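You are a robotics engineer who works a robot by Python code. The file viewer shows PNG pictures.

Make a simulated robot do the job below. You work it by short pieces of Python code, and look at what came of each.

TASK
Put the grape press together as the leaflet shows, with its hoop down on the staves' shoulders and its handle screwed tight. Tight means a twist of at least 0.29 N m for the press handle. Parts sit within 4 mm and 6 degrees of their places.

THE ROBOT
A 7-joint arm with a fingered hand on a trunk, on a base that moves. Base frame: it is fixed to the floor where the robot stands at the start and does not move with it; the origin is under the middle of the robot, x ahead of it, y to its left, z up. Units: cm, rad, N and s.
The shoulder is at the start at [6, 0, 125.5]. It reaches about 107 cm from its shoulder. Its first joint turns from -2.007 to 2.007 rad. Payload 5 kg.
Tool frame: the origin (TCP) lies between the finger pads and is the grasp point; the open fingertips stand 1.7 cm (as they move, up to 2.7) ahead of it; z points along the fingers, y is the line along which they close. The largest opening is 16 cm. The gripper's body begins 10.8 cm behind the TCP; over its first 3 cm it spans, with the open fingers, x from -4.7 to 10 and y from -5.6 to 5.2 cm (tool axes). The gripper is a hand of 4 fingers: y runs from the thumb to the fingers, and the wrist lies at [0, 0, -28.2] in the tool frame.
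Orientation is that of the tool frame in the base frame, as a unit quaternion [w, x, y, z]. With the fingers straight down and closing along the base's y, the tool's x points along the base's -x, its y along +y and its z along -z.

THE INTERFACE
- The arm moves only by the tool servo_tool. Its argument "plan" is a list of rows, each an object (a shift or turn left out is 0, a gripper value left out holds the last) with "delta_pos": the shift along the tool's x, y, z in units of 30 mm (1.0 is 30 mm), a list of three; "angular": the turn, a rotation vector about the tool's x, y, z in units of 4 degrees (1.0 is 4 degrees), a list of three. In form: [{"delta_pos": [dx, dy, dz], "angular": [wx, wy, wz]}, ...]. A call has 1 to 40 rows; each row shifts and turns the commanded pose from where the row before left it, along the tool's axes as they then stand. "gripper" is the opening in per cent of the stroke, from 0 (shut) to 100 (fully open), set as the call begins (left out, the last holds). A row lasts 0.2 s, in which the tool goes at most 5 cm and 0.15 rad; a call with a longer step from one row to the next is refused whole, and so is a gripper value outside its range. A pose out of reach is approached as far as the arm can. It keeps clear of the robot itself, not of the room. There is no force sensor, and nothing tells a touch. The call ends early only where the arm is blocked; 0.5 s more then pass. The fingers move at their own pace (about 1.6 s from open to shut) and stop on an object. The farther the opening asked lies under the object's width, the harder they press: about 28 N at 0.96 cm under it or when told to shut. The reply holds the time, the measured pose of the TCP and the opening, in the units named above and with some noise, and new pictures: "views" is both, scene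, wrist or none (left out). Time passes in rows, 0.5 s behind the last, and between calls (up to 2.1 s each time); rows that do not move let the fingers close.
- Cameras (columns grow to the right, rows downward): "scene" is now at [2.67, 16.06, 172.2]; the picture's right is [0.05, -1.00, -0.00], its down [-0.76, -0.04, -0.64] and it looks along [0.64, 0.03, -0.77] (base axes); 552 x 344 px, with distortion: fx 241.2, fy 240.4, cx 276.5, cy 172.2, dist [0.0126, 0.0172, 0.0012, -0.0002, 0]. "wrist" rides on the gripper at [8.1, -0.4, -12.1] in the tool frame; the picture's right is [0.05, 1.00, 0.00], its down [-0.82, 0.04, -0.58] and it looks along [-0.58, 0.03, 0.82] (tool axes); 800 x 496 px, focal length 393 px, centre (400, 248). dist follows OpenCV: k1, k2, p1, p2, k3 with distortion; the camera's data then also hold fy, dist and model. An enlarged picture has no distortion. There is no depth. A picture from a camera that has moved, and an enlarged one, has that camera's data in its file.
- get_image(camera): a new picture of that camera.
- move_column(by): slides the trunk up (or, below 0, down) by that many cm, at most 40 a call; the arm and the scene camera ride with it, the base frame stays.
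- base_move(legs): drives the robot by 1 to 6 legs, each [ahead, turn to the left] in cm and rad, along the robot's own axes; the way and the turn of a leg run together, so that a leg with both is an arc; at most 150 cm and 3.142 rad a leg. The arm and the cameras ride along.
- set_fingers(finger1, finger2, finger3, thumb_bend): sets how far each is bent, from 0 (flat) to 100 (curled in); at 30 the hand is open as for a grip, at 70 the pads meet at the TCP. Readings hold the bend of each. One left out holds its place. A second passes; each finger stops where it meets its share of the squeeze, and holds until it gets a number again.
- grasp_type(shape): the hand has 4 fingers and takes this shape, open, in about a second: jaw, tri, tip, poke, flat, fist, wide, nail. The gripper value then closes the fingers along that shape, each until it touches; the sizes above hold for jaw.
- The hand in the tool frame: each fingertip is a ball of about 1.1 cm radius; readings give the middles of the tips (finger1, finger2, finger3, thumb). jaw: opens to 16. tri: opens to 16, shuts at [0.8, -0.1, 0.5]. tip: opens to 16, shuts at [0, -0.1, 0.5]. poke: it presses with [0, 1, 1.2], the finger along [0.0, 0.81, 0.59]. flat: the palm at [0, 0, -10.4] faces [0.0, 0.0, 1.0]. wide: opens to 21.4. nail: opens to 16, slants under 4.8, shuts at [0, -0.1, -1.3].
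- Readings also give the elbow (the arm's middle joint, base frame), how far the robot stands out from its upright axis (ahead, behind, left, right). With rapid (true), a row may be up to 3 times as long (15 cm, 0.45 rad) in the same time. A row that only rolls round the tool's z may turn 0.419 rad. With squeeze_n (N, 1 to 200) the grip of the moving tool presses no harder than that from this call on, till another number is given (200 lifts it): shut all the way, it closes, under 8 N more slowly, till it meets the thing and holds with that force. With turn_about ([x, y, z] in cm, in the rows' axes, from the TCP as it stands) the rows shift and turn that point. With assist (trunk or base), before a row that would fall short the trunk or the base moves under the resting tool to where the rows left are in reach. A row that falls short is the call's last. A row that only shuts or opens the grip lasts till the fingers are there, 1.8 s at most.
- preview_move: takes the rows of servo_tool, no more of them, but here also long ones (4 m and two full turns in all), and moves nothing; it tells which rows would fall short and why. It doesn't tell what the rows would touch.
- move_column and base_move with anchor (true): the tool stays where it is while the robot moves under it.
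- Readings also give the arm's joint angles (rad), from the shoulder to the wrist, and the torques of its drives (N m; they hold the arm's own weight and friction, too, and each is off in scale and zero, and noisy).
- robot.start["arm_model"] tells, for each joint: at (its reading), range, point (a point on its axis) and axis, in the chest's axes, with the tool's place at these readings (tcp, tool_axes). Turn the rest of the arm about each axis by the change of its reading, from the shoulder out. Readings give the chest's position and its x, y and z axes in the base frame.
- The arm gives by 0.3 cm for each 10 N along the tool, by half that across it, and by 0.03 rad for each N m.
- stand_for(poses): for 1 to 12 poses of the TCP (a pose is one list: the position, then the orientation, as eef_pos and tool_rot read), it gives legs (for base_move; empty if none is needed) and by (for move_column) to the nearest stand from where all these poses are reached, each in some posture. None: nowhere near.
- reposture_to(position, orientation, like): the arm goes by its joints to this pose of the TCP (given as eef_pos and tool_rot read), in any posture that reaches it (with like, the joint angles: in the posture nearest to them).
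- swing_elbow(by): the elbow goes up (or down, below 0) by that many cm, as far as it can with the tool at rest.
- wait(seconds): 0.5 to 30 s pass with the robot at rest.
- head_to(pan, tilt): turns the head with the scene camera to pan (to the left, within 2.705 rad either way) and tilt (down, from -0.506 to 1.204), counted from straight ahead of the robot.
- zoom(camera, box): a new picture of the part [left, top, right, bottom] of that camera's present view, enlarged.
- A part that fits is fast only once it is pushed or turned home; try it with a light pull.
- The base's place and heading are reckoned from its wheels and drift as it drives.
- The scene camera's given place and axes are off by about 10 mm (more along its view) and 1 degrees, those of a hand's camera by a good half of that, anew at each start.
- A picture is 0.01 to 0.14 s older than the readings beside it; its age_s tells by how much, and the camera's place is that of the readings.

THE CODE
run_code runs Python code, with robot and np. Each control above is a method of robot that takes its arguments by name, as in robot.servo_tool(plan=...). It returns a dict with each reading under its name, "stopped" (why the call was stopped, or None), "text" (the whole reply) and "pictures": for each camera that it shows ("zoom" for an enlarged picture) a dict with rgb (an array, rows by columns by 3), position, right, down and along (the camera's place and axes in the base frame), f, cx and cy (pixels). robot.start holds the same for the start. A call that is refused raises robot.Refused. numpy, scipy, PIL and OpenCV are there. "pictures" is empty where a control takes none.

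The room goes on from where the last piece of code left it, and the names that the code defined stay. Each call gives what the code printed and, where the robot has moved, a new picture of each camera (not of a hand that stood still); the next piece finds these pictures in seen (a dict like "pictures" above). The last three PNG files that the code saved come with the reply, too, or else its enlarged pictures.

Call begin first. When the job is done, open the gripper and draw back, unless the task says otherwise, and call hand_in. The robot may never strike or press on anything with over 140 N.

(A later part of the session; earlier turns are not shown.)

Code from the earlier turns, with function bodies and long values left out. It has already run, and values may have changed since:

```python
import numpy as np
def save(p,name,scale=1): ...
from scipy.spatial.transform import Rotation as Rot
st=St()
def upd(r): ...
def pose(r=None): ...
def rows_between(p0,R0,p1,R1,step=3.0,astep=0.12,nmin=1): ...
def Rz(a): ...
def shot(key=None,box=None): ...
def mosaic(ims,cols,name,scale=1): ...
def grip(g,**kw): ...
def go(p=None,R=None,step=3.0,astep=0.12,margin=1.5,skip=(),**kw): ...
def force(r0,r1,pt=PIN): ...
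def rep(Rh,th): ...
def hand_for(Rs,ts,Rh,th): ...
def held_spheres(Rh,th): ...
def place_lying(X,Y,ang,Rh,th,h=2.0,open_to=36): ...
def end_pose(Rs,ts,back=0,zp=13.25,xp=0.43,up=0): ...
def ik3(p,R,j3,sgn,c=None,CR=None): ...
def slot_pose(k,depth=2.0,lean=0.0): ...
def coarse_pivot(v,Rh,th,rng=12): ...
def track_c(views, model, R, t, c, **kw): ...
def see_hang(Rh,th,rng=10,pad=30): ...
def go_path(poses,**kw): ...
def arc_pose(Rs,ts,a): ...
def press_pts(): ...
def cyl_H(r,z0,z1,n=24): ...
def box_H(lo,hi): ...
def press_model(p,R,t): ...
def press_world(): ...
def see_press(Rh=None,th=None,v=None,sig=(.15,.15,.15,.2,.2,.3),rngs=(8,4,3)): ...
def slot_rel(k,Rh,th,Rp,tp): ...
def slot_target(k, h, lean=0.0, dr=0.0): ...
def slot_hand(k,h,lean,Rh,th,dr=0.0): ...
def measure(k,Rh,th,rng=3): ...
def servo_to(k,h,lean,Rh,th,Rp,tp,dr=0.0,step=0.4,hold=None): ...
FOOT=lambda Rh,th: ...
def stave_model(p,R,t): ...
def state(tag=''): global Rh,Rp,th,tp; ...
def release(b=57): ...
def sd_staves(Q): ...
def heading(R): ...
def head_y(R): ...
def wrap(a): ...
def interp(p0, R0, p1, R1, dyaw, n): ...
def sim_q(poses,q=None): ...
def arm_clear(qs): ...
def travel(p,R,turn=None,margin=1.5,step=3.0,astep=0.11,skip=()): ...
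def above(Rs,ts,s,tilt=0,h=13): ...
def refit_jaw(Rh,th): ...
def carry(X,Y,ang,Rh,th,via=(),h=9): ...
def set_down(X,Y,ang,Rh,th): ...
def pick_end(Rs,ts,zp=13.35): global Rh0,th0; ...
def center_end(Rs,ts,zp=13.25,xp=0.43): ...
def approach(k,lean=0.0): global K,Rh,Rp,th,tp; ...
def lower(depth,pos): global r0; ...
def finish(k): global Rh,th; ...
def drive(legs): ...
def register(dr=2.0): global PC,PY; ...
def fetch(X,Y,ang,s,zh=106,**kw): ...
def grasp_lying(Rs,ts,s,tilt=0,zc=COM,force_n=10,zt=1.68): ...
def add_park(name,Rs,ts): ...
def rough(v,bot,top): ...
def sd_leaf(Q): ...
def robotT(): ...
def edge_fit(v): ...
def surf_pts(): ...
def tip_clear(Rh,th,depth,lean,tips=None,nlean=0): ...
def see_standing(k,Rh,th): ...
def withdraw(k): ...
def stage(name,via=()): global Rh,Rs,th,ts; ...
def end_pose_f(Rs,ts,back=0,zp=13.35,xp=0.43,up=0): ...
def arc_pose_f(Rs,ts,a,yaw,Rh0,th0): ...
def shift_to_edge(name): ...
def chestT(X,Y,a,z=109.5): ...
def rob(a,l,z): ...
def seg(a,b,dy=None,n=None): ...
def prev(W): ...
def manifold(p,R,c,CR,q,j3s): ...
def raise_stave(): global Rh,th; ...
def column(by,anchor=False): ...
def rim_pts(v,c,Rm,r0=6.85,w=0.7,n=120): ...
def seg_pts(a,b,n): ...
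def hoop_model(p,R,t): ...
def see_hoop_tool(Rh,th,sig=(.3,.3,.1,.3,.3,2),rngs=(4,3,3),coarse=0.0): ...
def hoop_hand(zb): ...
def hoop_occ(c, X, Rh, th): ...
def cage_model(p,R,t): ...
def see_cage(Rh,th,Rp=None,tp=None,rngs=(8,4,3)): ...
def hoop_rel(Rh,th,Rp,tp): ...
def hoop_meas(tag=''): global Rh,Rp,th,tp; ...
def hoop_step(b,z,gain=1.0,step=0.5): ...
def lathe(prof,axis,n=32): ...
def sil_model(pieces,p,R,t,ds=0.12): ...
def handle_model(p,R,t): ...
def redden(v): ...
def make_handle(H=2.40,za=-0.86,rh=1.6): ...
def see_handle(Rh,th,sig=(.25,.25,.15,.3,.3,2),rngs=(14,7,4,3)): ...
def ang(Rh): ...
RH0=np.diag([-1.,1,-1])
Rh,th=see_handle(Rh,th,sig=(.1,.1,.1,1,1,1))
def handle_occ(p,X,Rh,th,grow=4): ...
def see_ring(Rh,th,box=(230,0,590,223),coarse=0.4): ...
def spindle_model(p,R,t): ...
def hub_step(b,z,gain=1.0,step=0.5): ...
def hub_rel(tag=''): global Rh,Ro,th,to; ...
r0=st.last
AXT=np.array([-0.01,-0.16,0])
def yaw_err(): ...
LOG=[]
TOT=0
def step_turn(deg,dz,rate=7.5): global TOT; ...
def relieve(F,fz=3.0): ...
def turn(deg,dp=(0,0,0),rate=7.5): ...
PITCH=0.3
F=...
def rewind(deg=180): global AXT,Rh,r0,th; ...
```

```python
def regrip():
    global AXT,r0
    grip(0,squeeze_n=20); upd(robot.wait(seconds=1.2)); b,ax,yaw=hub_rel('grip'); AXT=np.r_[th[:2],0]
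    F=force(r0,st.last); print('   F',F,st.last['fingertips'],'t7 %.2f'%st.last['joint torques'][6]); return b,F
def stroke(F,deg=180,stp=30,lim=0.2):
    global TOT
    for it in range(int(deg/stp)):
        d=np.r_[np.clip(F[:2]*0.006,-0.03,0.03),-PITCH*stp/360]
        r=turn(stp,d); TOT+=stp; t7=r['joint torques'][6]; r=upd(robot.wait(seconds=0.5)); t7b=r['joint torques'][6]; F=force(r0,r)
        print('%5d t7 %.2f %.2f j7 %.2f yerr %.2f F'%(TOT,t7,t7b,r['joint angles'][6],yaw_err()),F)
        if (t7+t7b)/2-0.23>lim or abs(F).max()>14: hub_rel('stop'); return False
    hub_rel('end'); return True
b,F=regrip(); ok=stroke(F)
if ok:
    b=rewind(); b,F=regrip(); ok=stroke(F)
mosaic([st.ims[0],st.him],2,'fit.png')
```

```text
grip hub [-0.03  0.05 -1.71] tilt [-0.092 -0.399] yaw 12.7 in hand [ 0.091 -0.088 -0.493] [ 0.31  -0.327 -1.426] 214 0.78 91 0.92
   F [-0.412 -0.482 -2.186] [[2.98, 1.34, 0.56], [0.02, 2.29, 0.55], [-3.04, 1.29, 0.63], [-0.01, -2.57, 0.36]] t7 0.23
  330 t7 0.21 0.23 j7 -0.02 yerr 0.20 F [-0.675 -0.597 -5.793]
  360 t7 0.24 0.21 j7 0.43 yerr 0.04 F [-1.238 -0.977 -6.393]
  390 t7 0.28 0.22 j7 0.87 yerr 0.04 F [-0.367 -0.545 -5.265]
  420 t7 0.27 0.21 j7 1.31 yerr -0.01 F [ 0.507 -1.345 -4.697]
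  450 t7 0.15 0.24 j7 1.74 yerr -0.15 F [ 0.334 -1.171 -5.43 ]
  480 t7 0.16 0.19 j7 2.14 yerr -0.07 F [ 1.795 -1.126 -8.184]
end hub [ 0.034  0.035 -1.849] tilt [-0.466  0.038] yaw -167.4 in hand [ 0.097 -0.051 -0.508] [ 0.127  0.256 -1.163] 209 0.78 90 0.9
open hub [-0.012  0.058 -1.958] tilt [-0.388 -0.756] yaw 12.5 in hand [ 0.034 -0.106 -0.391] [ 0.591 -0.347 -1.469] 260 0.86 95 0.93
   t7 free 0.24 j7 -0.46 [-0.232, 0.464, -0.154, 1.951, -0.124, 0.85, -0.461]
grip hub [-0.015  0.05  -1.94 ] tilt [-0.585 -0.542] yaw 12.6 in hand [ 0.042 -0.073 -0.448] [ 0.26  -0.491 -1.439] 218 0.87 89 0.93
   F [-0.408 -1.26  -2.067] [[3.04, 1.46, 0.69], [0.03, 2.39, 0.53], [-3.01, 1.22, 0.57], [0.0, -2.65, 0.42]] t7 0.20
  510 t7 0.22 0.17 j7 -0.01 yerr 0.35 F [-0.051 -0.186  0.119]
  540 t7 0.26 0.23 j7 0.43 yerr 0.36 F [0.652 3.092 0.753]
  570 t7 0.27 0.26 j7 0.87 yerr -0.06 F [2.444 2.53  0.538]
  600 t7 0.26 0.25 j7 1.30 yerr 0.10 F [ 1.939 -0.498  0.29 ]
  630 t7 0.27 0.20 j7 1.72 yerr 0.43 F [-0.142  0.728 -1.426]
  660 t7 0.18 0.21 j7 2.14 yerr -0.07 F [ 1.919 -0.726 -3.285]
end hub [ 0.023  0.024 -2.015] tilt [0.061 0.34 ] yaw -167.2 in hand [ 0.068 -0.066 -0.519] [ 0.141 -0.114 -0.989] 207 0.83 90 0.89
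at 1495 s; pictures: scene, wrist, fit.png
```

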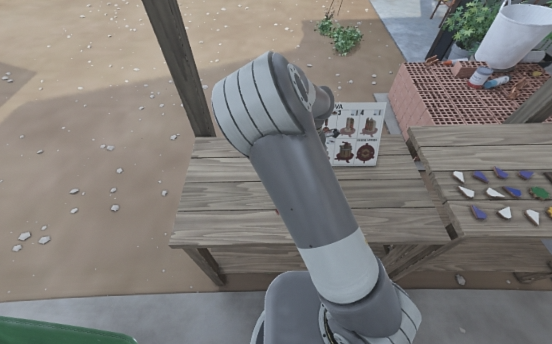

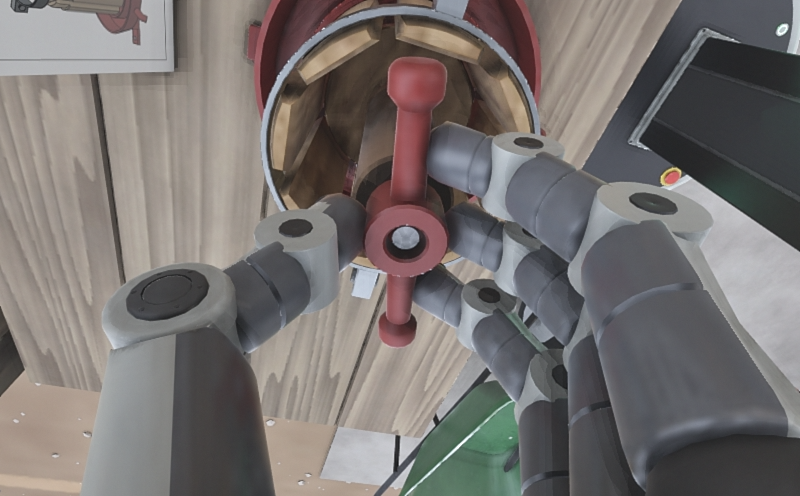

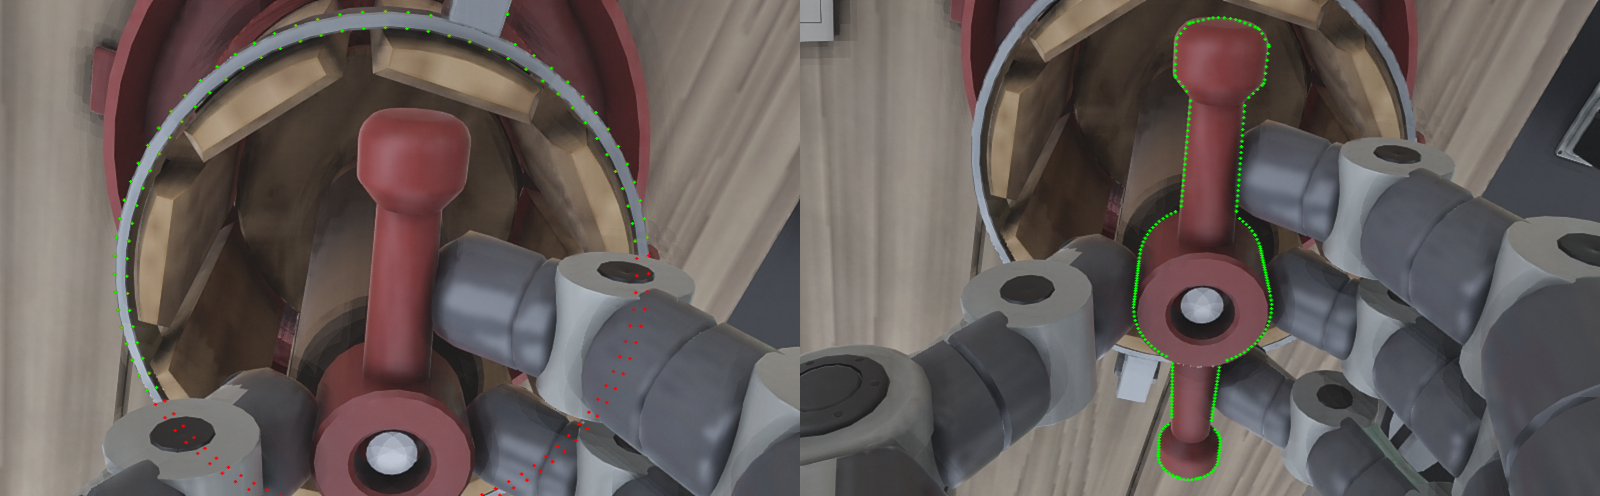

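```python
ok=True
for s_ in range(2):
    b=rewind(); b,F=regrip(); ok=stroke(F,180,12,0.10)
    if not ok: break
mosaic([st.ims[0],st.him],2,'fit.png')
```

```text
open hub [ 0.01   0.054 -2.138] tilt [-0.572 -0.505] yaw 12.7 in hand [-0.042 -0.149 -0.493] [ 0.548 -0.572 -1.247] 260 0.87 92 0.96
open hub [-0.009  0.029 -2.07 ] tilt [-0.221  0.069] yaw 12.8 in hand [-0.032 -0.157 -0.463] [ 0.063 -0.183 -1.196] 260 0.88 92 0.98
   t7 free 0.19 j7 -0.45 [-0.22, 0.469, -0.14, 1.948, -0.131, 0.852, -0.454]
grip hub [-0.021  0.052 -2.006] tilt [-0.223 -0.231] yaw 12.8 in hand [-0.033 -0.158 -0.5  ] [ 0.239 -0.2   -1.285] 209 0.8 89 0.85
   F [-0.001  0.666 -1.281] [[3.05, 1.29, 0.55], [-0.04, 2.25, 0.53], [-3.0, 1.13, 0.56], [-0.03, -2.67, 0.4]] t7 0.23
  672 t7 0.27 0.24 j7 -0.27 yerr 0.10 F [ 0.449  2.982 -0.497]
  684 t7 0.26 0.24 j7 -0.09 yerr 0.03 F [-1.519  2.536 -0.225]
  696 t7 0.27 0.21 j7 0.08 yerr 0.37 F [ 1.43   2.613 -0.379]
  708 t7 0.25 0.21 j7 0.26 yerr 0.30 F [ 1.801  2.347 -0.323]
  720 t7 0.20 0.18 j7 0.44 yerr 0.20 F [-0.694  0.731  0.408]
  732 t7 0.25 0.22 j7 0.61 yerr 0.36 F [ 0.376  0.366 -1.075]
  744 t7 0.24 0.23 j7 0.78 yerr 0.52 F [ 2.354  1.879 -0.956]
  756 t7 0.21 0.21 j7 0.96 yerr 0.29 F [ 2.133  2.612 -0.279]
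  768 t7 0.18 0.20 j7 1.13 yerr 0.39 F [ 0.25   0.634 -3.66 ]
  780 t7 0.26 0.22 j7 1.31 yerr 0.24 F [-0.328  0.251 -3.966]
  792 t7 0.26 0.22 j7 1.48 yerr 0.39 F [ 1.876  2.472 -4.531]
  804 t7 0.23 0.22 j7 1.65 yerr 0.18 F [-0.202  0.096 -4.346]
  816 t7 0.27 0.24 j7 1.80 yerr 0.26 F [ 0.921 -1.083 -6.275]
  828 t7 0.28 0.21 j7 1.97 yerr 0.39 F [ 1.014 -1.425 -7.239]
  840 t7 0.23 0.26 j7 2.13 yerr 0.32 F [ 0.89  -1.174 -8.254]
end hub [ 0.021  0.025 -2.184] tilt [0.011 0.208] yaw -167.4 in hand [-0.009 -0.158 -0.532] [ 0.188 -0.121 -1.368] 207 0.81 89 0.9
open hub [-0.017  0.029 -2.242] tilt [-0.455 -0.114] yaw 12.6 in hand [-0.01  -0.213 -0.52 ] [ 0.103 -0.212 -1.174] 263 0.87 92 0.91
open hub [-0.013  0.028 -2.242] tilt [-0.405 -0.406] yaw 12.5 in hand [-0.041 -0.125 -0.425] [ 0.369 -0.269 -1.211] 262 0.87 92 0.95
   t7 free 0.19 j7 -0.45 [-0.223, 0.471, -0.141, 1.95, -0.129, 0.846, -0.447]
grip hub [-0.015  0.044 -2.245] tilt [-0.552 -0.402] yaw 12.6 in hand [-0.045 -0.106 -0.465] [ 0.298 -0.428 -1.117] 199 0.86 90 0.96
   F [-0.437 -0.324 -2.71 ] [[2.99, 1.39, 0.54], [0.03, 2.24, 0.66], [-3.01, 1.32, 0.56], [-0.04, -2.46, 0.41]] t7 0.16
  852 t7 0.19 0.20 j7 -0.27 yerr 0.42 F [-0.171 -0.558 -3.866]
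  864 t7 0.27 0.21 j7 -0.09 yerr 0.62 F [ 2.189  1.692 -6.576]
  876 t7 0.24 0.18 j7 0.10 yerr 0.29 F [ 1.382  1.101 -9.409]
  888 t7 0.26 0.22 j7 0.27 yerr 0.55 F [ 1.511  1.421 -9.21 ]
  900 t7 0.24 0.18 j7 0.45 yerr 0.78 F [ 2.132  1.614 -7.313]
  912 t7 0.28 0.17 j7 0.61 yerr 0.69 F [ 1.981  1.786 -7.102]
  924 t7 0.27 0.22 j7 0.79 yerr 0.22 F [-0.451 -0.589 -7.188]
  936 t7 0.28 0.23 j7 0.96 yerr 0.62 F [-0.561 -0.356 -6.981]
  948 t7 0.30 0.18 j7 1.13 yerr 0.31 F [  1.508   1.561 -10.106]
  960 t7 0.25 0.21 j7 1.31 yerr 0.64 F [-0.161 -1.039 -7.388]
  972 t7 0.29 0.17 j7 1.48 yerr 0.45 F [-0.143 -0.56  -8.266]
  984 t7 0.28 0.25 j7 1.65 yerr 0.35 F [ 1.467 -1.412 -9.326]
  996 t7 0.24 0.25 j7 1.81 yerr 0.66 F [ 3.117 -0.027 -9.368]
 1008 t7 0.27 0.24 j7 1.98 yerr 0.43 F [  1.453  -1.758 -11.149]
 1020 t7 0.24 0.23 j7 2.14 yerr 0.35 F [  1.759  -1.441 -14.053]
stop hub [ 0.018  0.017 -2.34 ] tilt [0.185 0.283] yaw -166.1 in hand [-0.035 -0.105 -0.44 ] [ 0.099 -0.242  0.153] 186 0.83 89 0.89
at 1570 s; pictures: scene, wrist, fit.png
```

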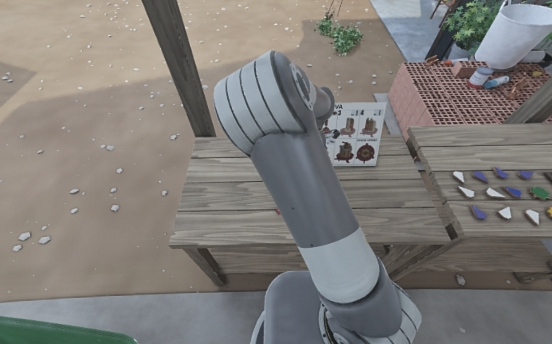

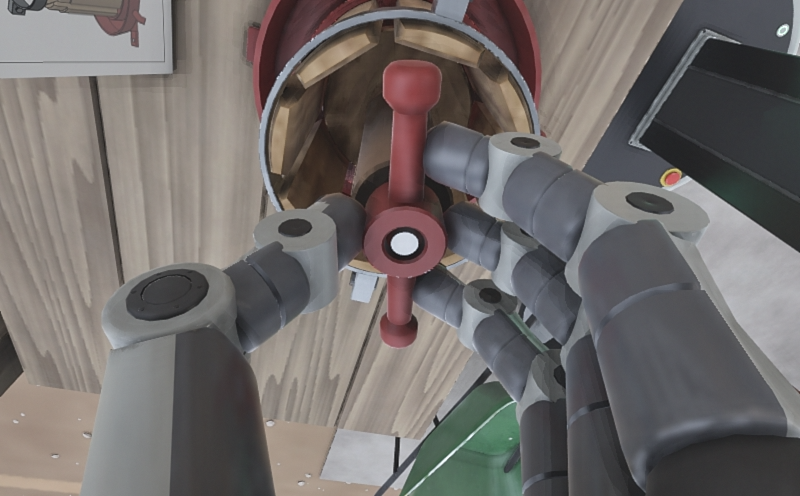

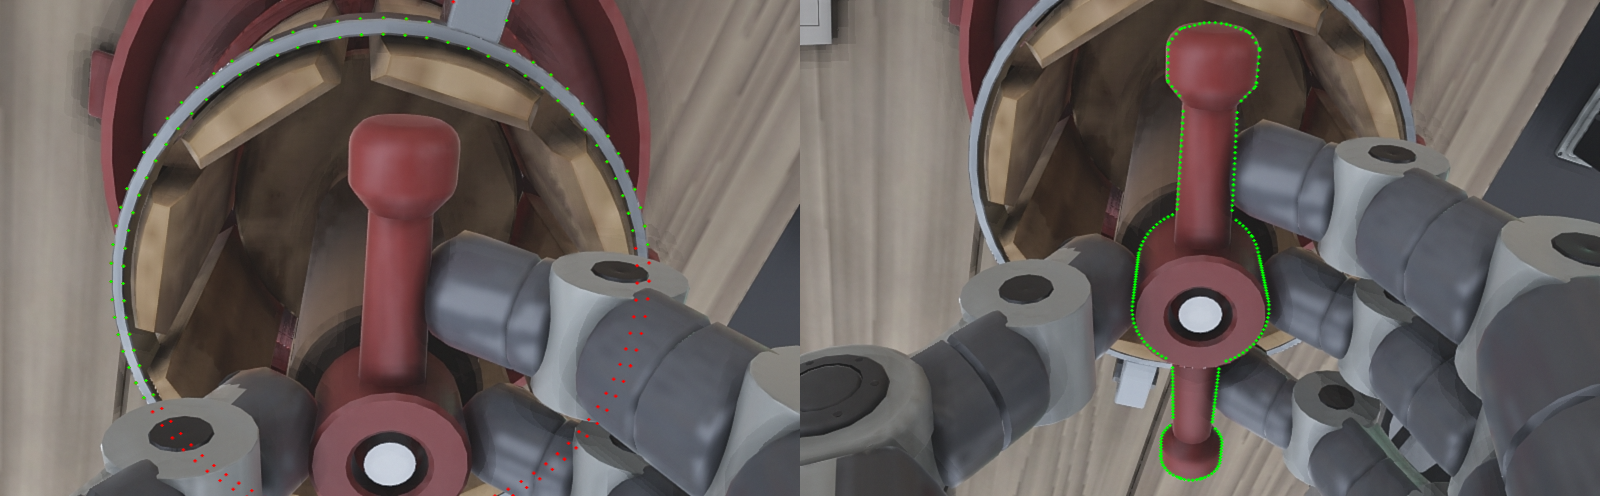

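```python
def stroke(F,deg=180,stp=30,lim=0.2):
    global TOT
    for it in range(int(deg/stp)):
        d=np.r_[np.clip(F[:2]*0.005,-0.03,0.03),-PITCH*stp/360+np.clip((F[2]+1.5)*0.005,-0.03,0.02)]
        r=turn(stp,d); TOT+=stp; t7=r['joint torques'][6]; r=upd(robot.wait(seconds=0.5)); t7b=r['joint torques'][6]; F=force(r0,r)
        print('%5d t7 %.2f %.2f j7 %.2f yerr %.2f F'%(TOT,t7,t7b,r['joint angles'][6],yaw_err()),F,'f1 %.2f f3 %.2f'%(r['fingertips'][0][1],r['fingertips'][2][1]))
        if (t7+t7b)/2-0.23>lim or abs(F).max()>14: hub_rel('stop'); return False
    hub_rel('end'); return True
b=rewind()
z=shot('scene',box=[260,135,350,191])[0] if False else robot.zoom(camera='scene',box=[270,150,340,194])['pictures']['zoom']
b,F=regrip(); ok=stroke(F,180,10,0.10)
mosaic([st.ims[0],st.him],2,'fit.png'); save(z,'sc.png')
```

```text
open hub [-0.029  0.013 -2.315] tilt [0.138 0.068] yaw 13.9 in hand [ 0.    -0.131 -0.414] [0.089 0.118 0.188] 260 0.82 91 0.98
open hub [-0.02   0.005 -2.367] tilt [-0.287  0.106] yaw 13.8 in hand [-0.002 -0.133 -0.392] [-0.143 -0.213 -0.914] 263 0.87 91 0.97
   t7 free 0.22 j7 -0.46 [-0.206, 0.475, -0.122, 1.95, -0.138, 0.841, -0.459]
grip hub [-0.029  0.038 -2.34 ] tilt [-0.331 -0.198] yaw 13.8 in hand [-0.004 -0.125 -0.435] [ 0.124 -0.253 -1.014] 218 0.78 89 0.97
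   F [-0.058  0.175 -2.159] [[3.07, 1.41, 0.64], [-0.01, 2.33, 0.54], [-3.08, 1.19, 0.61], [-0.03, -2.73, 0.27]] t7 0.17
 1030 t7 0.18 0.19 j7 -0.30 yerr 0.39 F [ 0.35  -0.461 -0.24 ] f1 1.30 f3 1.37
 1040 t7 0.26 0.27 j7 -0.16 yerr 0.51 F [ 1.043 -0.252 -0.444] f1 1.30 f3 1.23
 1050 t7 0.23 0.21 j7 0.00 yerr 0.35 F [1.856 2.002 0.271] f1 1.41 f3 1.23
 1060 t7 0.27 0.23 j7 0.12 yerr 0.62 F [ 2.608  1.891 -0.017] f1 1.41 f3 1.23
 1070 t7 0.20 0.18 j7 0.27 yerr 0.63 F [ 2.616  1.854 -2.065] f1 1.41 f3 1.23
 1080 t7 0.23 0.20 j7 0.42 yerr 0.57 F [-0.178  0.332 -0.075] f1 1.41 f3 1.23
 1090 t7 0.23 0.20 j7 0.57 yerr 0.35 F [ 1.983  2.125 -0.742] f1 1.41 f3 1.23
 1100 t7 0.22 0.20 j7 0.72 yerr 0.47 F [ 0.085 -0.056 -0.719] f1 1.41 f3 1.23
 1110 t7 0.24 0.21 j7 0.86 yerr 0.26 F [ 0.242 -0.138 -3.85 ] f1 1.41 f3 1.23
 1120 t7 0.23 0.24 j7 1.01 yerr 0.10 F [ 1.506 -0.993 -3.66 ] f1 1.41 f3 1.23
 1130 t7 0.25 0.28 j7 1.15 yerr 0.54 F [ 1.68  -1.449 -3.715] f1 1.41 f3 1.23
 1140 t7 0.22 0.23 j7 1.30 yerr 0.39 F [ 1.084 -1.444 -3.629] f1 1.41 f3 1.23
 1150 t7 0.30 0.21 j7 1.44 yerr 0.52 F [ 1.713 -1.404 -4.689] f1 1.41 f3 1.23
 1160 t7 0.28 0.22 j7 1.58 yerr 0.34 F [ 1.526 -1.688 -5.38 ] f1 1.41 f3 1.23
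 1170 t7 0.16 0.25 j7 1.71 yerr 0.35 F [ 1.802 -1.25  -5.687] f1 1.41 f3 1.23
 1180 t7 0.29 0.24 j7 1.86 yerr 0.26 F [ 1.557 -1.236 -5.593] f1 1.41 f3 1.23
 1190 t7 0.27 0.22 j7 2.00 yerr 0.43 F [ 1.63  -0.963 -4.264] f1 1.41 f3 1.15
 1200 t7 0.21 0.24 j7 2.13 yerr 0.25 F [ 2.341 -1.407 -5.076] f1 1.41 f3 1.15
end hub [ 0.028  0.032 -2.432] tilt [-0.381 -0.005] yaw -167.2 in hand [ 0.001 -0.151 -0.493] [ 0.058  0.141 -2.182] 206 0.84 89 0.87
at 1611 s; pictures: scene, wrist, fit.png, sc.png
```

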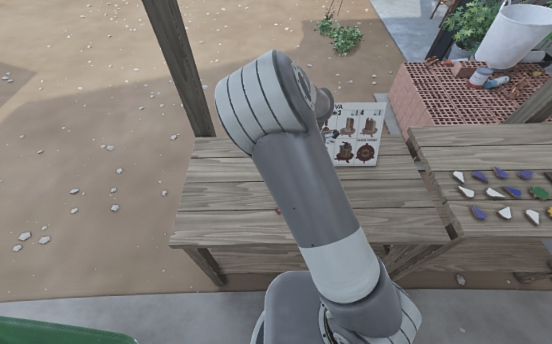

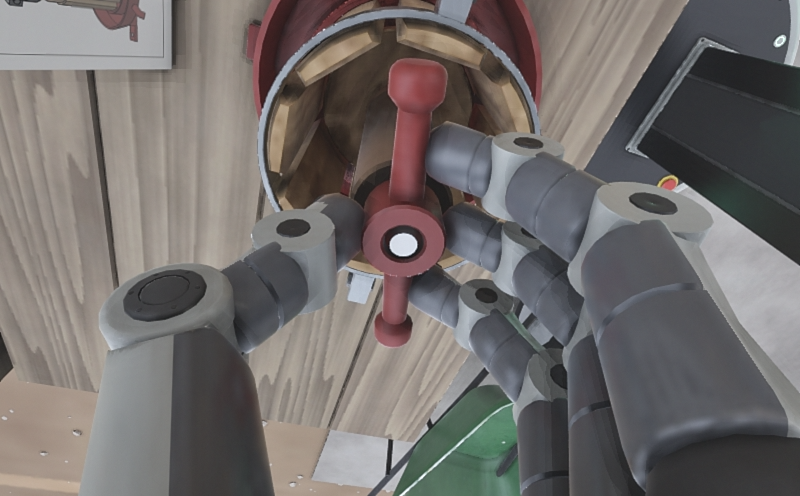

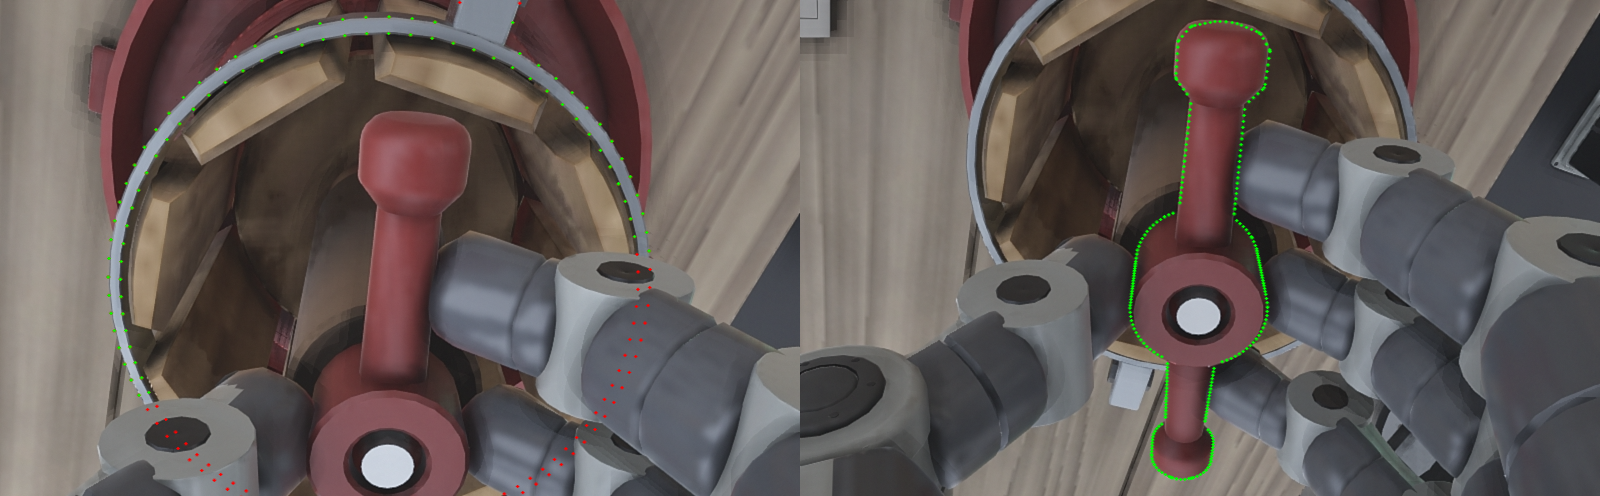

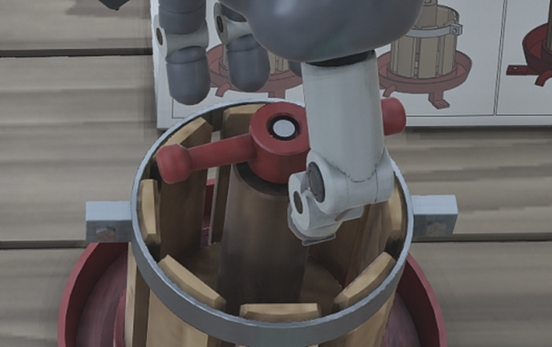

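```python
b=rewind(); b,F=regrip(); ok=stroke(F,184,8,0.10)
mosaic([st.ims[0],st.him],2,'fit.png')
```

```text
open hub [-0.007  0.046 -2.507] tilt [ 0.148 -0.41 ] yaw 12.5 in hand [ 0.065 -0.204 -0.498] [ 0.566 -0.08  -2.319] 262 0.79 88 0.83
open hub [-0.033  0.016 -2.457] tilt [ 0.192 -0.15 ] yaw 12.8 in hand [ 0.057 -0.137 -0.463] [ 0.283  0.024 -1.133] 261 0.81 88 0.91
open hub [-0.029  0.008 -2.472] tilt [0.069 0.057] yaw 12.7 in hand [ 0.055 -0.144 -0.459] [ 0.049 -0.051 -1.168] 261 0.81 88 0.92
open hub [-0.027  0.017 -2.502] tilt [-0.    0.01] yaw 12.7 in hand [-0.057 -0.182 -0.464] [ 0.116 -0.091 -0.675] 263 0.82 88 0.94
   t7 free 0.20 j7 -0.43 [-0.201, 0.478, -0.119, 1.948, -0.136, 0.84, -0.435]
grip hub [-0.03   0.042 -2.476] tilt [-0.233 -0.035] yaw 12.7 in hand [-0.057 -0.157 -0.478] [ 0.    -0.357 -0.764] 218 0.8 89 0.9
   F [-0.192 -0.293 -2.566] [[2.95, 1.33, 0.58], [0.07, 2.3, 0.59], [-3.01, 1.22, 0.55], [-0.04, -2.73, 0.41]] t7 0.19
 1208 t7 0.19 0.23 j7 -0.32 yerr 0.62 F [ 0.104 -0.506 -3.308] f1 1.33 f3 1.22
 1216 t7 0.22 0.25 j7 -0.20 yerr 0.89 F [ 2.328  1.732 -5.262] f1 1.33 f3 1.31
 1224 t7 0.20 0.22 j7 -0.08 yerr 0.90 F [ 2.558  1.912 -3.311] f1 1.33 f3 1.31
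 1232 t7 0.26 0.25 j7 0.04 yerr 0.89 F [ 2.464  1.63  -2.895] f1 1.33 f3 1.31
 1240 t7 0.23 0.22 j7 0.15 yerr 0.68 F [ 0.251 -0.412 -5.318] f1 1.33 f3 1.31
 1248 t7 0.19 0.24 j7 0.26 yerr 0.66 F [ 2.577  1.909 -3.408] f1 1.33 f3 1.31
 1256 t7 0.22 0.22 j7 0.38 yerr 0.70 F [ 2.383  1.94  -2.774] f1 1.33 f3 1.31
 1264 t7 0.27 0.23 j7 0.50 yerr 0.76 F [2.042 2.432 0.004] f1 1.33 f3 1.31
 1272 t7 0.19 0.22 j7 0.62 yerr 0.39 F [1.042 0.301 0.477] f1 1.24 f3 1.31
 1280 t7 0.19 0.27 j7 0.74 yerr 0.53 F [ 2.442  1.801 -0.52 ] f1 1.18 f3 1.31
 1288 t7 0.12 0.21 j7 0.85 yerr 0.64 F [ 2.761  1.806 -1.275] f1 1.18 f3 1.31
 1296 t7 0.14 0.23 j7 0.97 yerr 0.44 F [ 2.951  2.465 -2.556] f1 1.18 f3 1.31
 1304 t7 0.26 0.18 j7 1.09 yerr 0.44 F [ 2.331 -0.441 -3.408] f1 1.29 f3 1.31
 1312 t7 0.26 0.22 j7 1.20 yerr 0.25 F [ 1.372 -0.308 -1.122] f1 1.15 f3 1.31
 1320 t7 0.27 0.17 j7 1.32 yerr 0.35 F [ 1.43  -0.486 -1.418] f1 1.28 f3 1.31
 1328 t7 0.29 0.23 j7 1.43 yerr 0.48 F [ 1.03  -0.561 -1.305] f1 1.33 f3 1.31
 1336 t7 0.15 0.24 j7 1.54 yerr 0.60 F [ 0.01   0.177 -1.238] f1 1.21 f3 1.31
 1344 t7 0.25 0.24 j7 1.66 yerr 0.55 F [ 1.582 -0.63  -2.173] f1 1.21 f3 1.31
 1352 t7 0.23 0.26 j7 1.76 yerr 0.76 F [ 2.343 -0.536 -2.736] f1 1.21 f3 1.31
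 1360 t7 0.26 0.25 j7 1.88 yerr 0.61 F [ 1.511 -1.156 -2.186] f1 1.21 f3 1.31
 1368 t7 0.30 0.23 j7 1.99 yerr 0.52 F [ 1.839 -0.745 -3.852] f1 1.21 f3 1.31
 1376 t7 0.17 0.22 j7 2.10 yerr 0.56 F [ 1.269 -0.662 -3.617] f1 1.21 f3 1.31
 1384 t7 0.31 0.27 j7 2.21 yerr 0.50 F [ 1.482 -0.33  -4.481] f1 1.21 f3 1.31
end hub [ 0.013  0.023 -2.667] tilt [0.19  0.052] yaw -169.7 in hand [-0.099 -0.164 -0.475] [-0.077 -0.353  0.849] 209 0.78 86 0.86
at 1661 s; pictures: scene, wrist, fit.png
```

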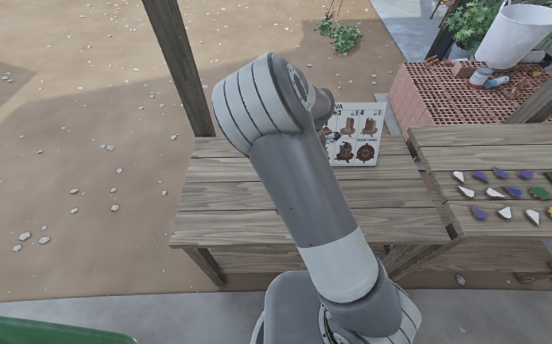

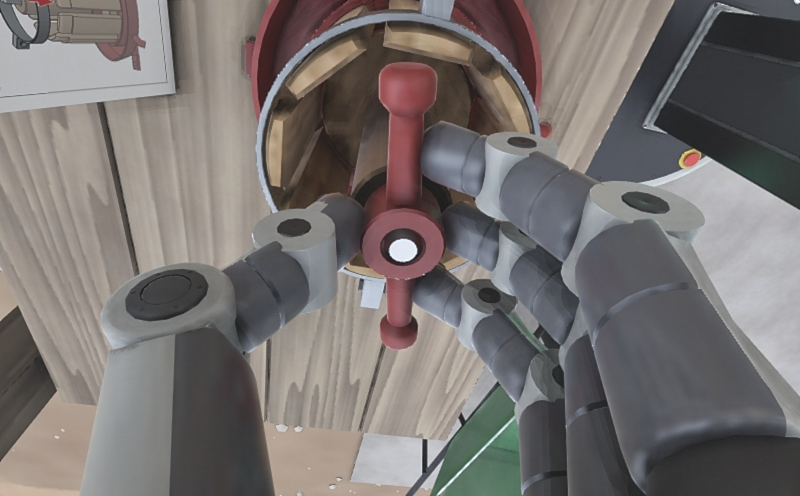

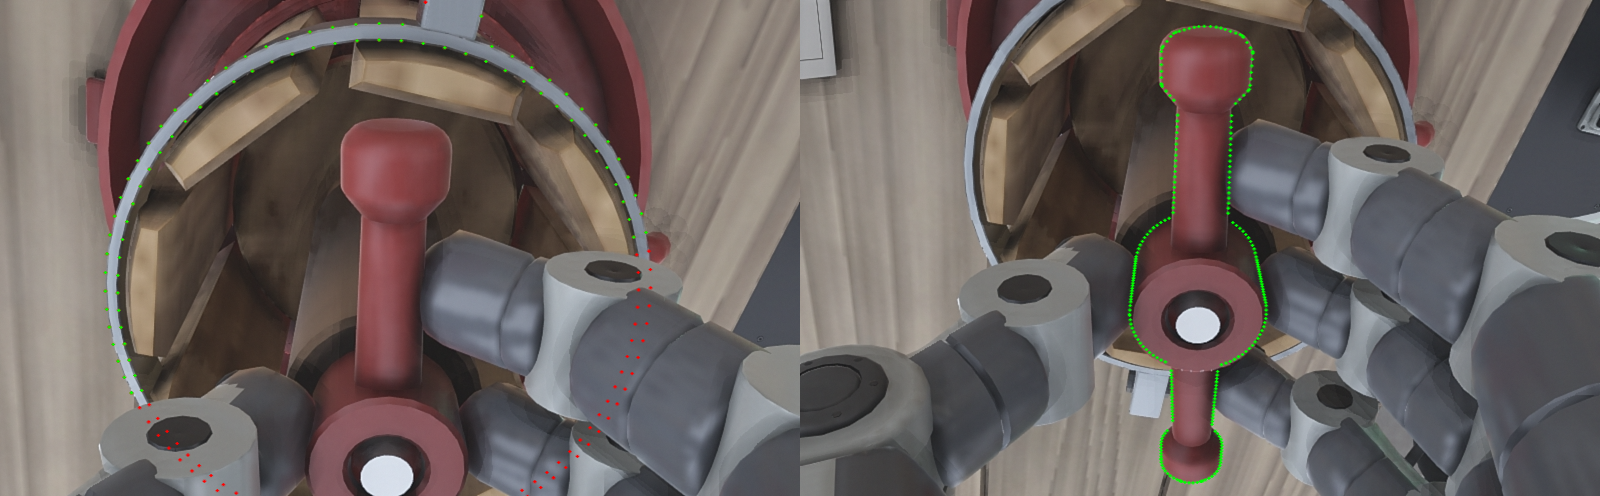

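```python
def t7avg(n=5):
    a=[upd(robot.wait(seconds=0.5))['joint torques'][6] for i in range(n)]; return float(np.mean(a)),float(np.std(a))
print('now',t7avg(6))
b=rewind(); T0=t7avg(10); print('free',T0)
b,F=regrip(); print('gripped',t7avg(6))
def fine(F,n,stp=4,lim=0.12):
    global TOT
    for it in range(n):
        d=np.r_[np.clip(F[:2]*0.003,-0.02,0.02),-PITCH*stp/360+np.clip((F[2]+1.5)*0.003,-0.02,0.02)]
        r=turn(stp,d,rate=4); TOT+=stp; t7,sd=t7avg(3); r=st.last; F=force(r0,r)
        print('%5d twist %.2f (%.2f) j7 %.2f yerr %.2f F'%(TOT,t7-T0[0],sd,r['joint angles'][6],yaw_err()),F,'f1 %.2f f3 %.2f'%(r['fingertips'][0][1],r['fingertips'][2][1]))
        if t7-T0[0]>lim or abs(F).max()>16: hub_rel('stop'); return False,F
    hub_rel('end'); return True,F
ok,F=fine(F,22)
mosaic([st.ims[0],st.him],2,'fit.png')
```

```text
now (0.245, 0.015000000000000005)
open hub [-0.018  0.024 -2.655] tilt [-0.303  0.153] yaw 10.4 in hand [-0.054 -0.329 -0.563] [-0.395 -0.323  0.865] 259 0.82 83 0.96
open hub [-0.015  0.061 -2.654] tilt [ 0.215 -0.73 ] yaw 10.3 in hand [ 0.025 -0.064 -0.443] [ 0.576 -0.007 -0.984] 263 0.79 88 0.97
open hub [-0.004  0.041 -2.651] tilt [ 0.157 -0.154] yaw 10.3 in hand [ 0.025 -0.172 -0.453] [-0.     0.087 -0.963] 263 0.81 86 0.95
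open hub [-0.034  0.061 -2.657] tilt [ 0.177 -0.744] yaw 10.2 in hand [ 0.032 -0.079 -0.381] [ 0.59  -0.051 -0.993] 262 0.79 87 0.91
   t7 free 0.19 j7 -0.40 [-0.204, 0.473, -0.122, 1.957, -0.129, 0.829, -0.4]
free (0.2, 0.02280350850198275)
grip hub [-0.023  0.054 -2.627] tilt [-0.127 -0.618] yaw 10.1 in hand [ 0.029 -0.094 -0.384] [ 0.315 -0.264 -1.317] 218 0.78 88 0.94
   F [ 0.516  0.574 -1.074] [[3.08, 1.4, 0.6], [-0.06, 2.33, 0.59], [-3.0, 1.17, 0.71], [0.02, -2.54, 0.42]] t7 0.25
gripped (0.21666666666666667, 0.011055415967851335)
 1388 twist 0.03 (0.02) j7 -0.34 yerr 0.66 F [ 0.722  0.443 -0.734] f1 1.40 f3 1.17
 1392 twist 0.03 (0.03) j7 -0.29 yerr 1.00 F [-0.058 -1.278 -2.518] f1 1.40 f3 1.17
 1396 twist 0.02 (0.02) j7 -0.22 yerr 0.57 F [ 0.23  -0.282 -0.178] f1 1.40 f3 1.39
 1400 twist 0.03 (0.02) j7 -0.16 yerr 0.72 F [ 0.07  -0.441 -0.21 ] f1 1.40 f3 1.39
 1404 twist 0.05 (0.02) j7 -0.10 yerr 0.77 F [-0.007 -0.342  0.294] f1 1.40 f3 1.39
 1408 twist 0.05 (0.02) j7 -0.04 yerr 0.93 F [ 0.055 -0.372 -0.458] f1 1.40 f3 1.39
 1412 twist 0.02 (0.02) j7 0.02 yerr 0.98 F [-0.007 -0.399 -0.078] f1 1.40 f3 1.39
 1416 twist 0.02 (0.02) j7 0.08 yerr 0.71 F [2.222 1.814 0.373] f1 1.40 f3 1.39
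 1420 twist -0.00 (0.02) j7 0.14 yerr 0.90 F [-1.65  1.99 -0.47] f1 1.40 f3 1.39
 1424 twist 0.01 (0.02) j7 0.20 yerr 0.86 F [-0.843 -0.11  -0.136] f1 1.40 f3 1.39
 1428 twist 0.03 (0.03) j7 0.26 yerr 0.53 F [ 2.081  1.727 -2.893] f1 1.40 f3 1.39
 1432 twist 0.02 (0.04) j7 0.32 yerr 0.63 F [-2.12   1.67  -2.144] f1 1.40 f3 1.39
 1436 twist 0.02 (0.02) j7 0.38 yerr 0.40 F [1.755 2.285 0.345] f1 1.40 f3 1.39
 1440 twist 0.01 (0.02) j7 0.42 yerr 0.59 F [-0.322 -0.315 -2.264] f1 1.40 f3 1.39
 1444 twist 0.02 (0.01) j7 0.48 yerr 0.70 F [-0.299  0.018  0.138] f1 1.40 f3 1.39
 1448 twist 0.03 (0.02) j7 0.54 yerr 0.49 F [-0.001 -0.111 -0.277] f1 1.40 f3 1.39
 1452 twist 0.04 (0.02) j7 0.60 yerr 0.83 F [ 2.046  2.017 -0.012] f1 1.40 f3 1.39
 1456 twist 0.07 (0.00) j7 0.65 yerr 0.91 F [ 2.179  2.187 -0.274] f1 1.40 f3 1.39
 1460 twist 0.04 (0.01) j7 0.72 yerr 0.74 F [ 2.073  2.364 -0.852] f1 1.40 f3 1.39
 1464 twist 0.09 (0.03) j7 0.77 yerr 0.71 F [ 2.473  1.359 -0.79 ] f1 1.40 f3 1.39
 1468 twist 0.09 (0.03) j7 0.83 yerr 0.63 F [ 1.68   1.603 -5.263] f1 1.29 f3 1.39
 1472 twist 0.15 (0.02) j7 0.89 yerr 1.04 F [ 2.595  2.109 -5.356] f1 1.29 f3 1.39
stop hub [ 0.004  0.063 -2.71 ] tilt [-0.433  0.207] yaw -76.0 in hand [ 0.055 -0.091 -0.389] [ 0.226 -0.239  0.045] 209 0.78 100 0.91
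at 1737 s; pictures: scene, wrist, fit.png
```

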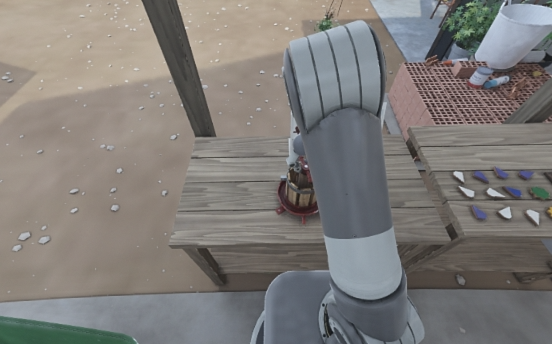

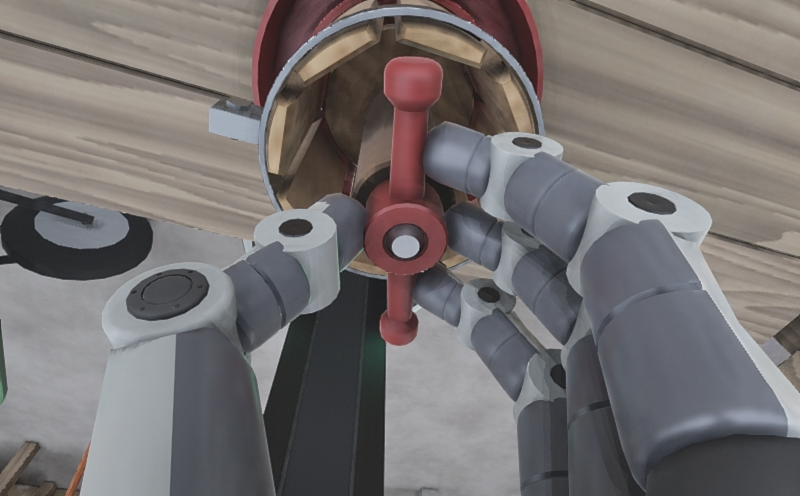

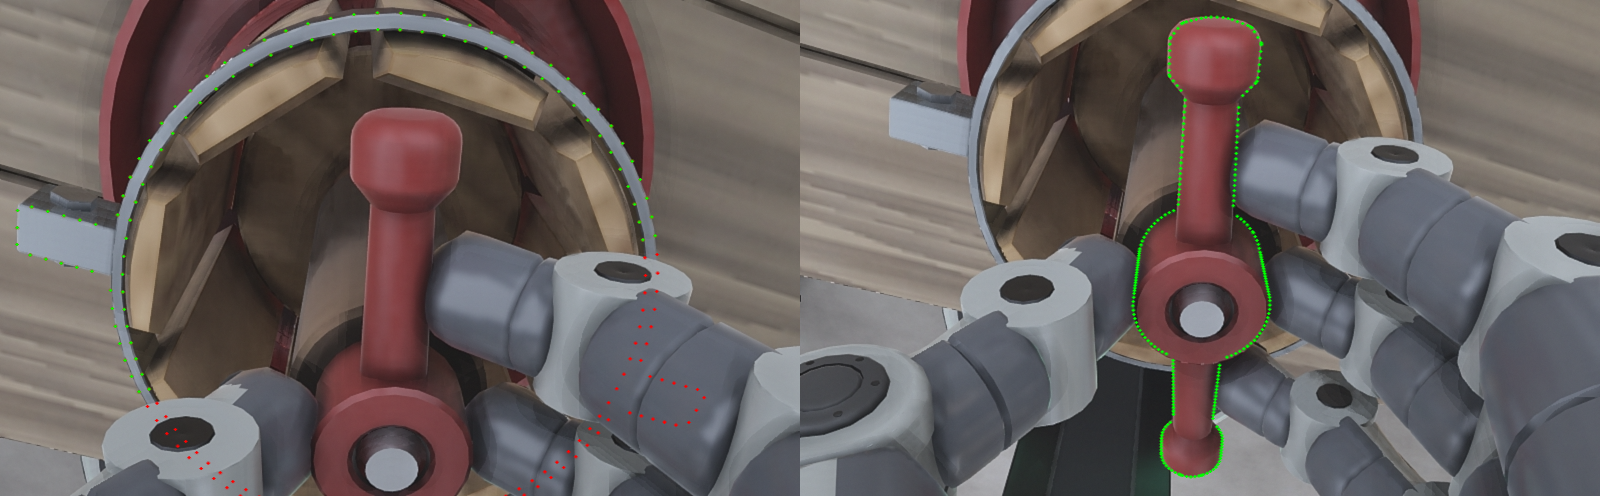

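```python
ok,F=fine(F,20,4,0.43)
mosaic([st.ims[0],st.him],2,'fit.png')
```

```text
1476 twist 0.17 (0.02) j7 0.95 yerr 0.67 F [ 0.083  0.094 -3.615] f1 1.29 f3 1.39
 1480 twist 0.23 (0.03) j7 1.00 yerr 1.09 F [ 0.24  -0.313 -3.507] f1 1.29 f3 1.38
 1484 twist 0.29 (0.01) j7 1.06 yerr 0.93 F [ 2.306  2.117 -3.905] f1 1.29 f3 1.38
 1488 twist 0.36 (0.03) j7 1.12 yerr 1.03 F [ 2.396  1.681 -3.174] f1 1.12 f3 1.38
 1492 twist 0.36 (0.02) j7 1.17 yerr 1.37 F [ 0.125 -0.213 -3.754] f1 1.11 f3 1.47
 1496 twist 0.43 (0.01) j7 1.23 yerr 1.50 F [ 2.622  1.493 -3.674] f1 1.11 f3 1.47
stop hub [ 0.013  0.047 -2.737] tilt [-0.512  0.353] yaw -95.6 in hand [ 0.063 -0.098 -0.392] [ 0.239 -0.17   3.983] 201 0.79 105 0.97
at 1750 s; pictures: scene, wrist, fit.png
```

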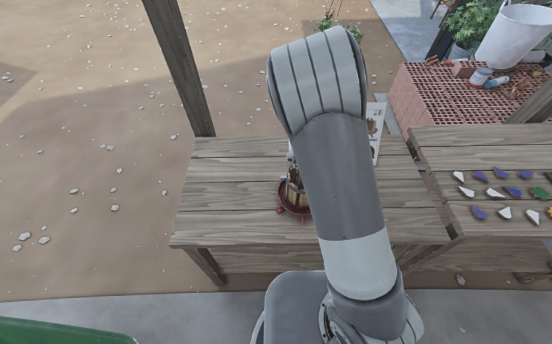

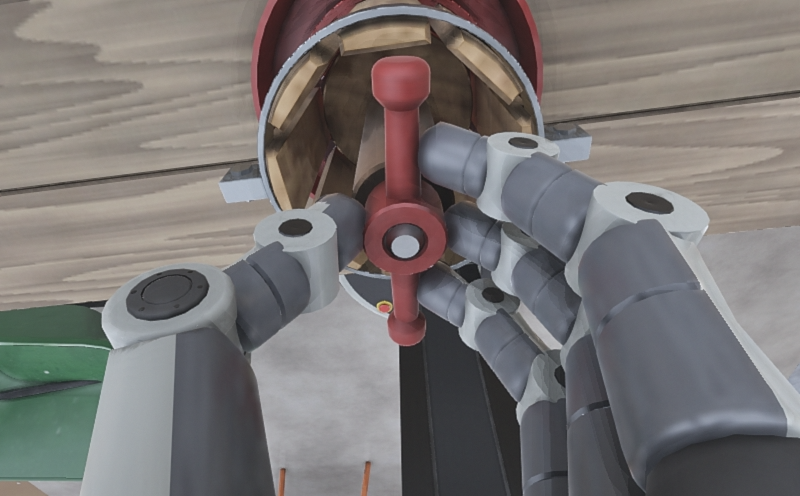

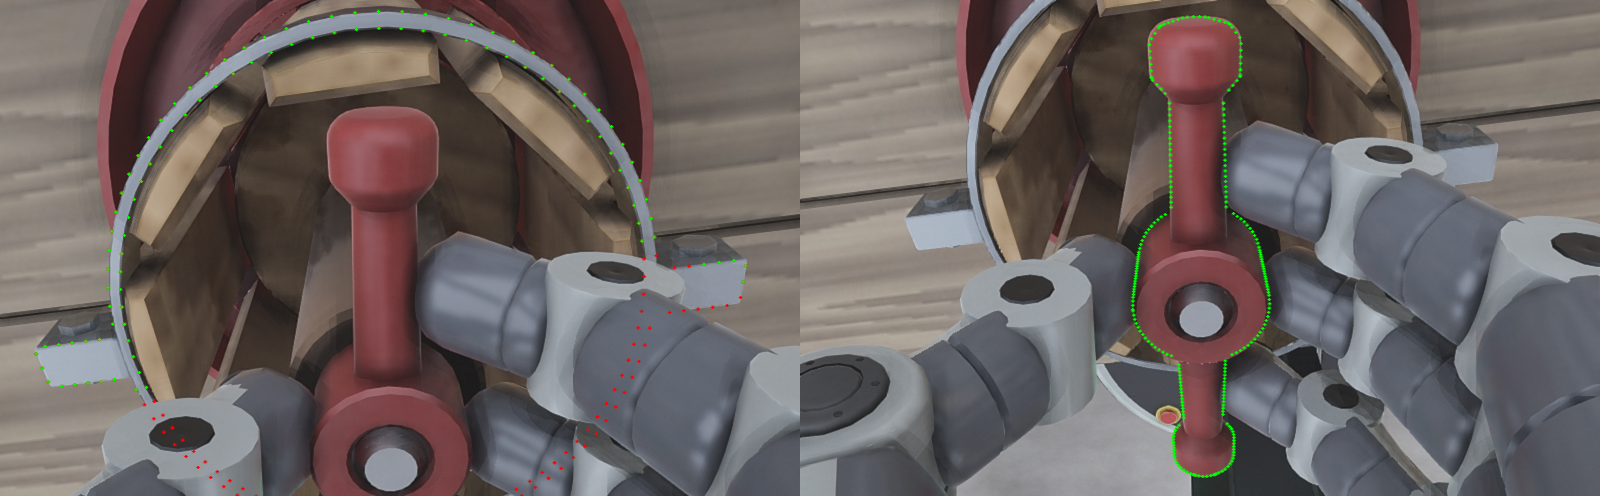

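```python
def unstroke(F,deg=180,stp=30):
    global TOT
    for it in range(int(round(deg/stp))):
        d=np.r_[np.clip(F[:2]*0.005,-0.03,0.03),PITCH*stp/360+np.clip((F[2]+1.5)*0.005,-0.03,0.03)]
        r=turn(-stp,d); TOT-=stp; r=upd(robot.wait(seconds=0.5)); t7b=r['joint torques'][6]; F=force(r0,r)
        print('%5d twist %.2f j7 %.2f F'%(TOT,t7b-T0[0],r['joint angles'][6]),F)
        if abs(t7b-T0[0])>0.7 or abs(F).max()>16: hub_rel('stop'); return False,F
    hub_rel('end'); return True,F
ok,F=unstroke(F,60,6)
if ok: ok,F=unstroke(F,120,30)
print(st.last['joint angles'])
```

```text
 1490 twist 0.01 j7 1.15 F [-0.244  0.212 -3.068]
 1484 twist -0.17 j7 1.07 F [-0.579  1.103 -3.259]
 1478 twist -0.34 j7 0.99 F [-1.064 -0.026 -0.615]
 1472 twist -0.24 j7 0.89 F [-1.057 -0.299 -3.662]
 1466 twist -0.16 j7 0.81 F [-1.431 -0.024 -0.084]
 1460 twist -0.15 j7 0.73 F [-0.59   0.333 -0.895]
 1454 twist -0.13 j7 0.64 F [ 1.073 -1.39  -0.507]
 1448 twist -0.11 j7 0.55 F [-0.036 -0.138 -0.114]
 1442 twist -0.03 j7 0.45 F [-0.085  0.169 -0.367]
 1436 twist 0.01 j7 0.37 F [-0.982 -0.918  0.423]
end hub [-0.004  0.036 -2.681] tilt [-0.197 -0.25 ] yaw -37.9 in hand [ 0.082 -0.111 -0.468] [0.262 0.221 2.586] 104 0.85 95 0.97
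 1406 twist -0.08 j7 -0.07 F [-0.207 -1.502 -0.341]
 1376 twist -0.02 j7 -0.53 F [ 0.553 -1.232 -3.85 ]
 1346 twist -0.03 j7 -0.97 F [ 0.568 -0.841  0.163]
 1316 twist -0.02 j7 -1.42 F [ 0.942 -0.097 -2.093]
end hub [-0.006  0.049 -2.531] tilt [0.359 0.349] yaw 80.2 in hand [ 0.1   -0.141 -0.474] [0.533 0.353 1.141] 119 0.81 105 0.96
[0.024, 0.478, 0.154, 1.95, -0.332, 0.84, -1.419]
at 1770 s; pictures: scene, wrist, 3451_zoom.png, 3463_zoom.png, 3465_zoom.png
```

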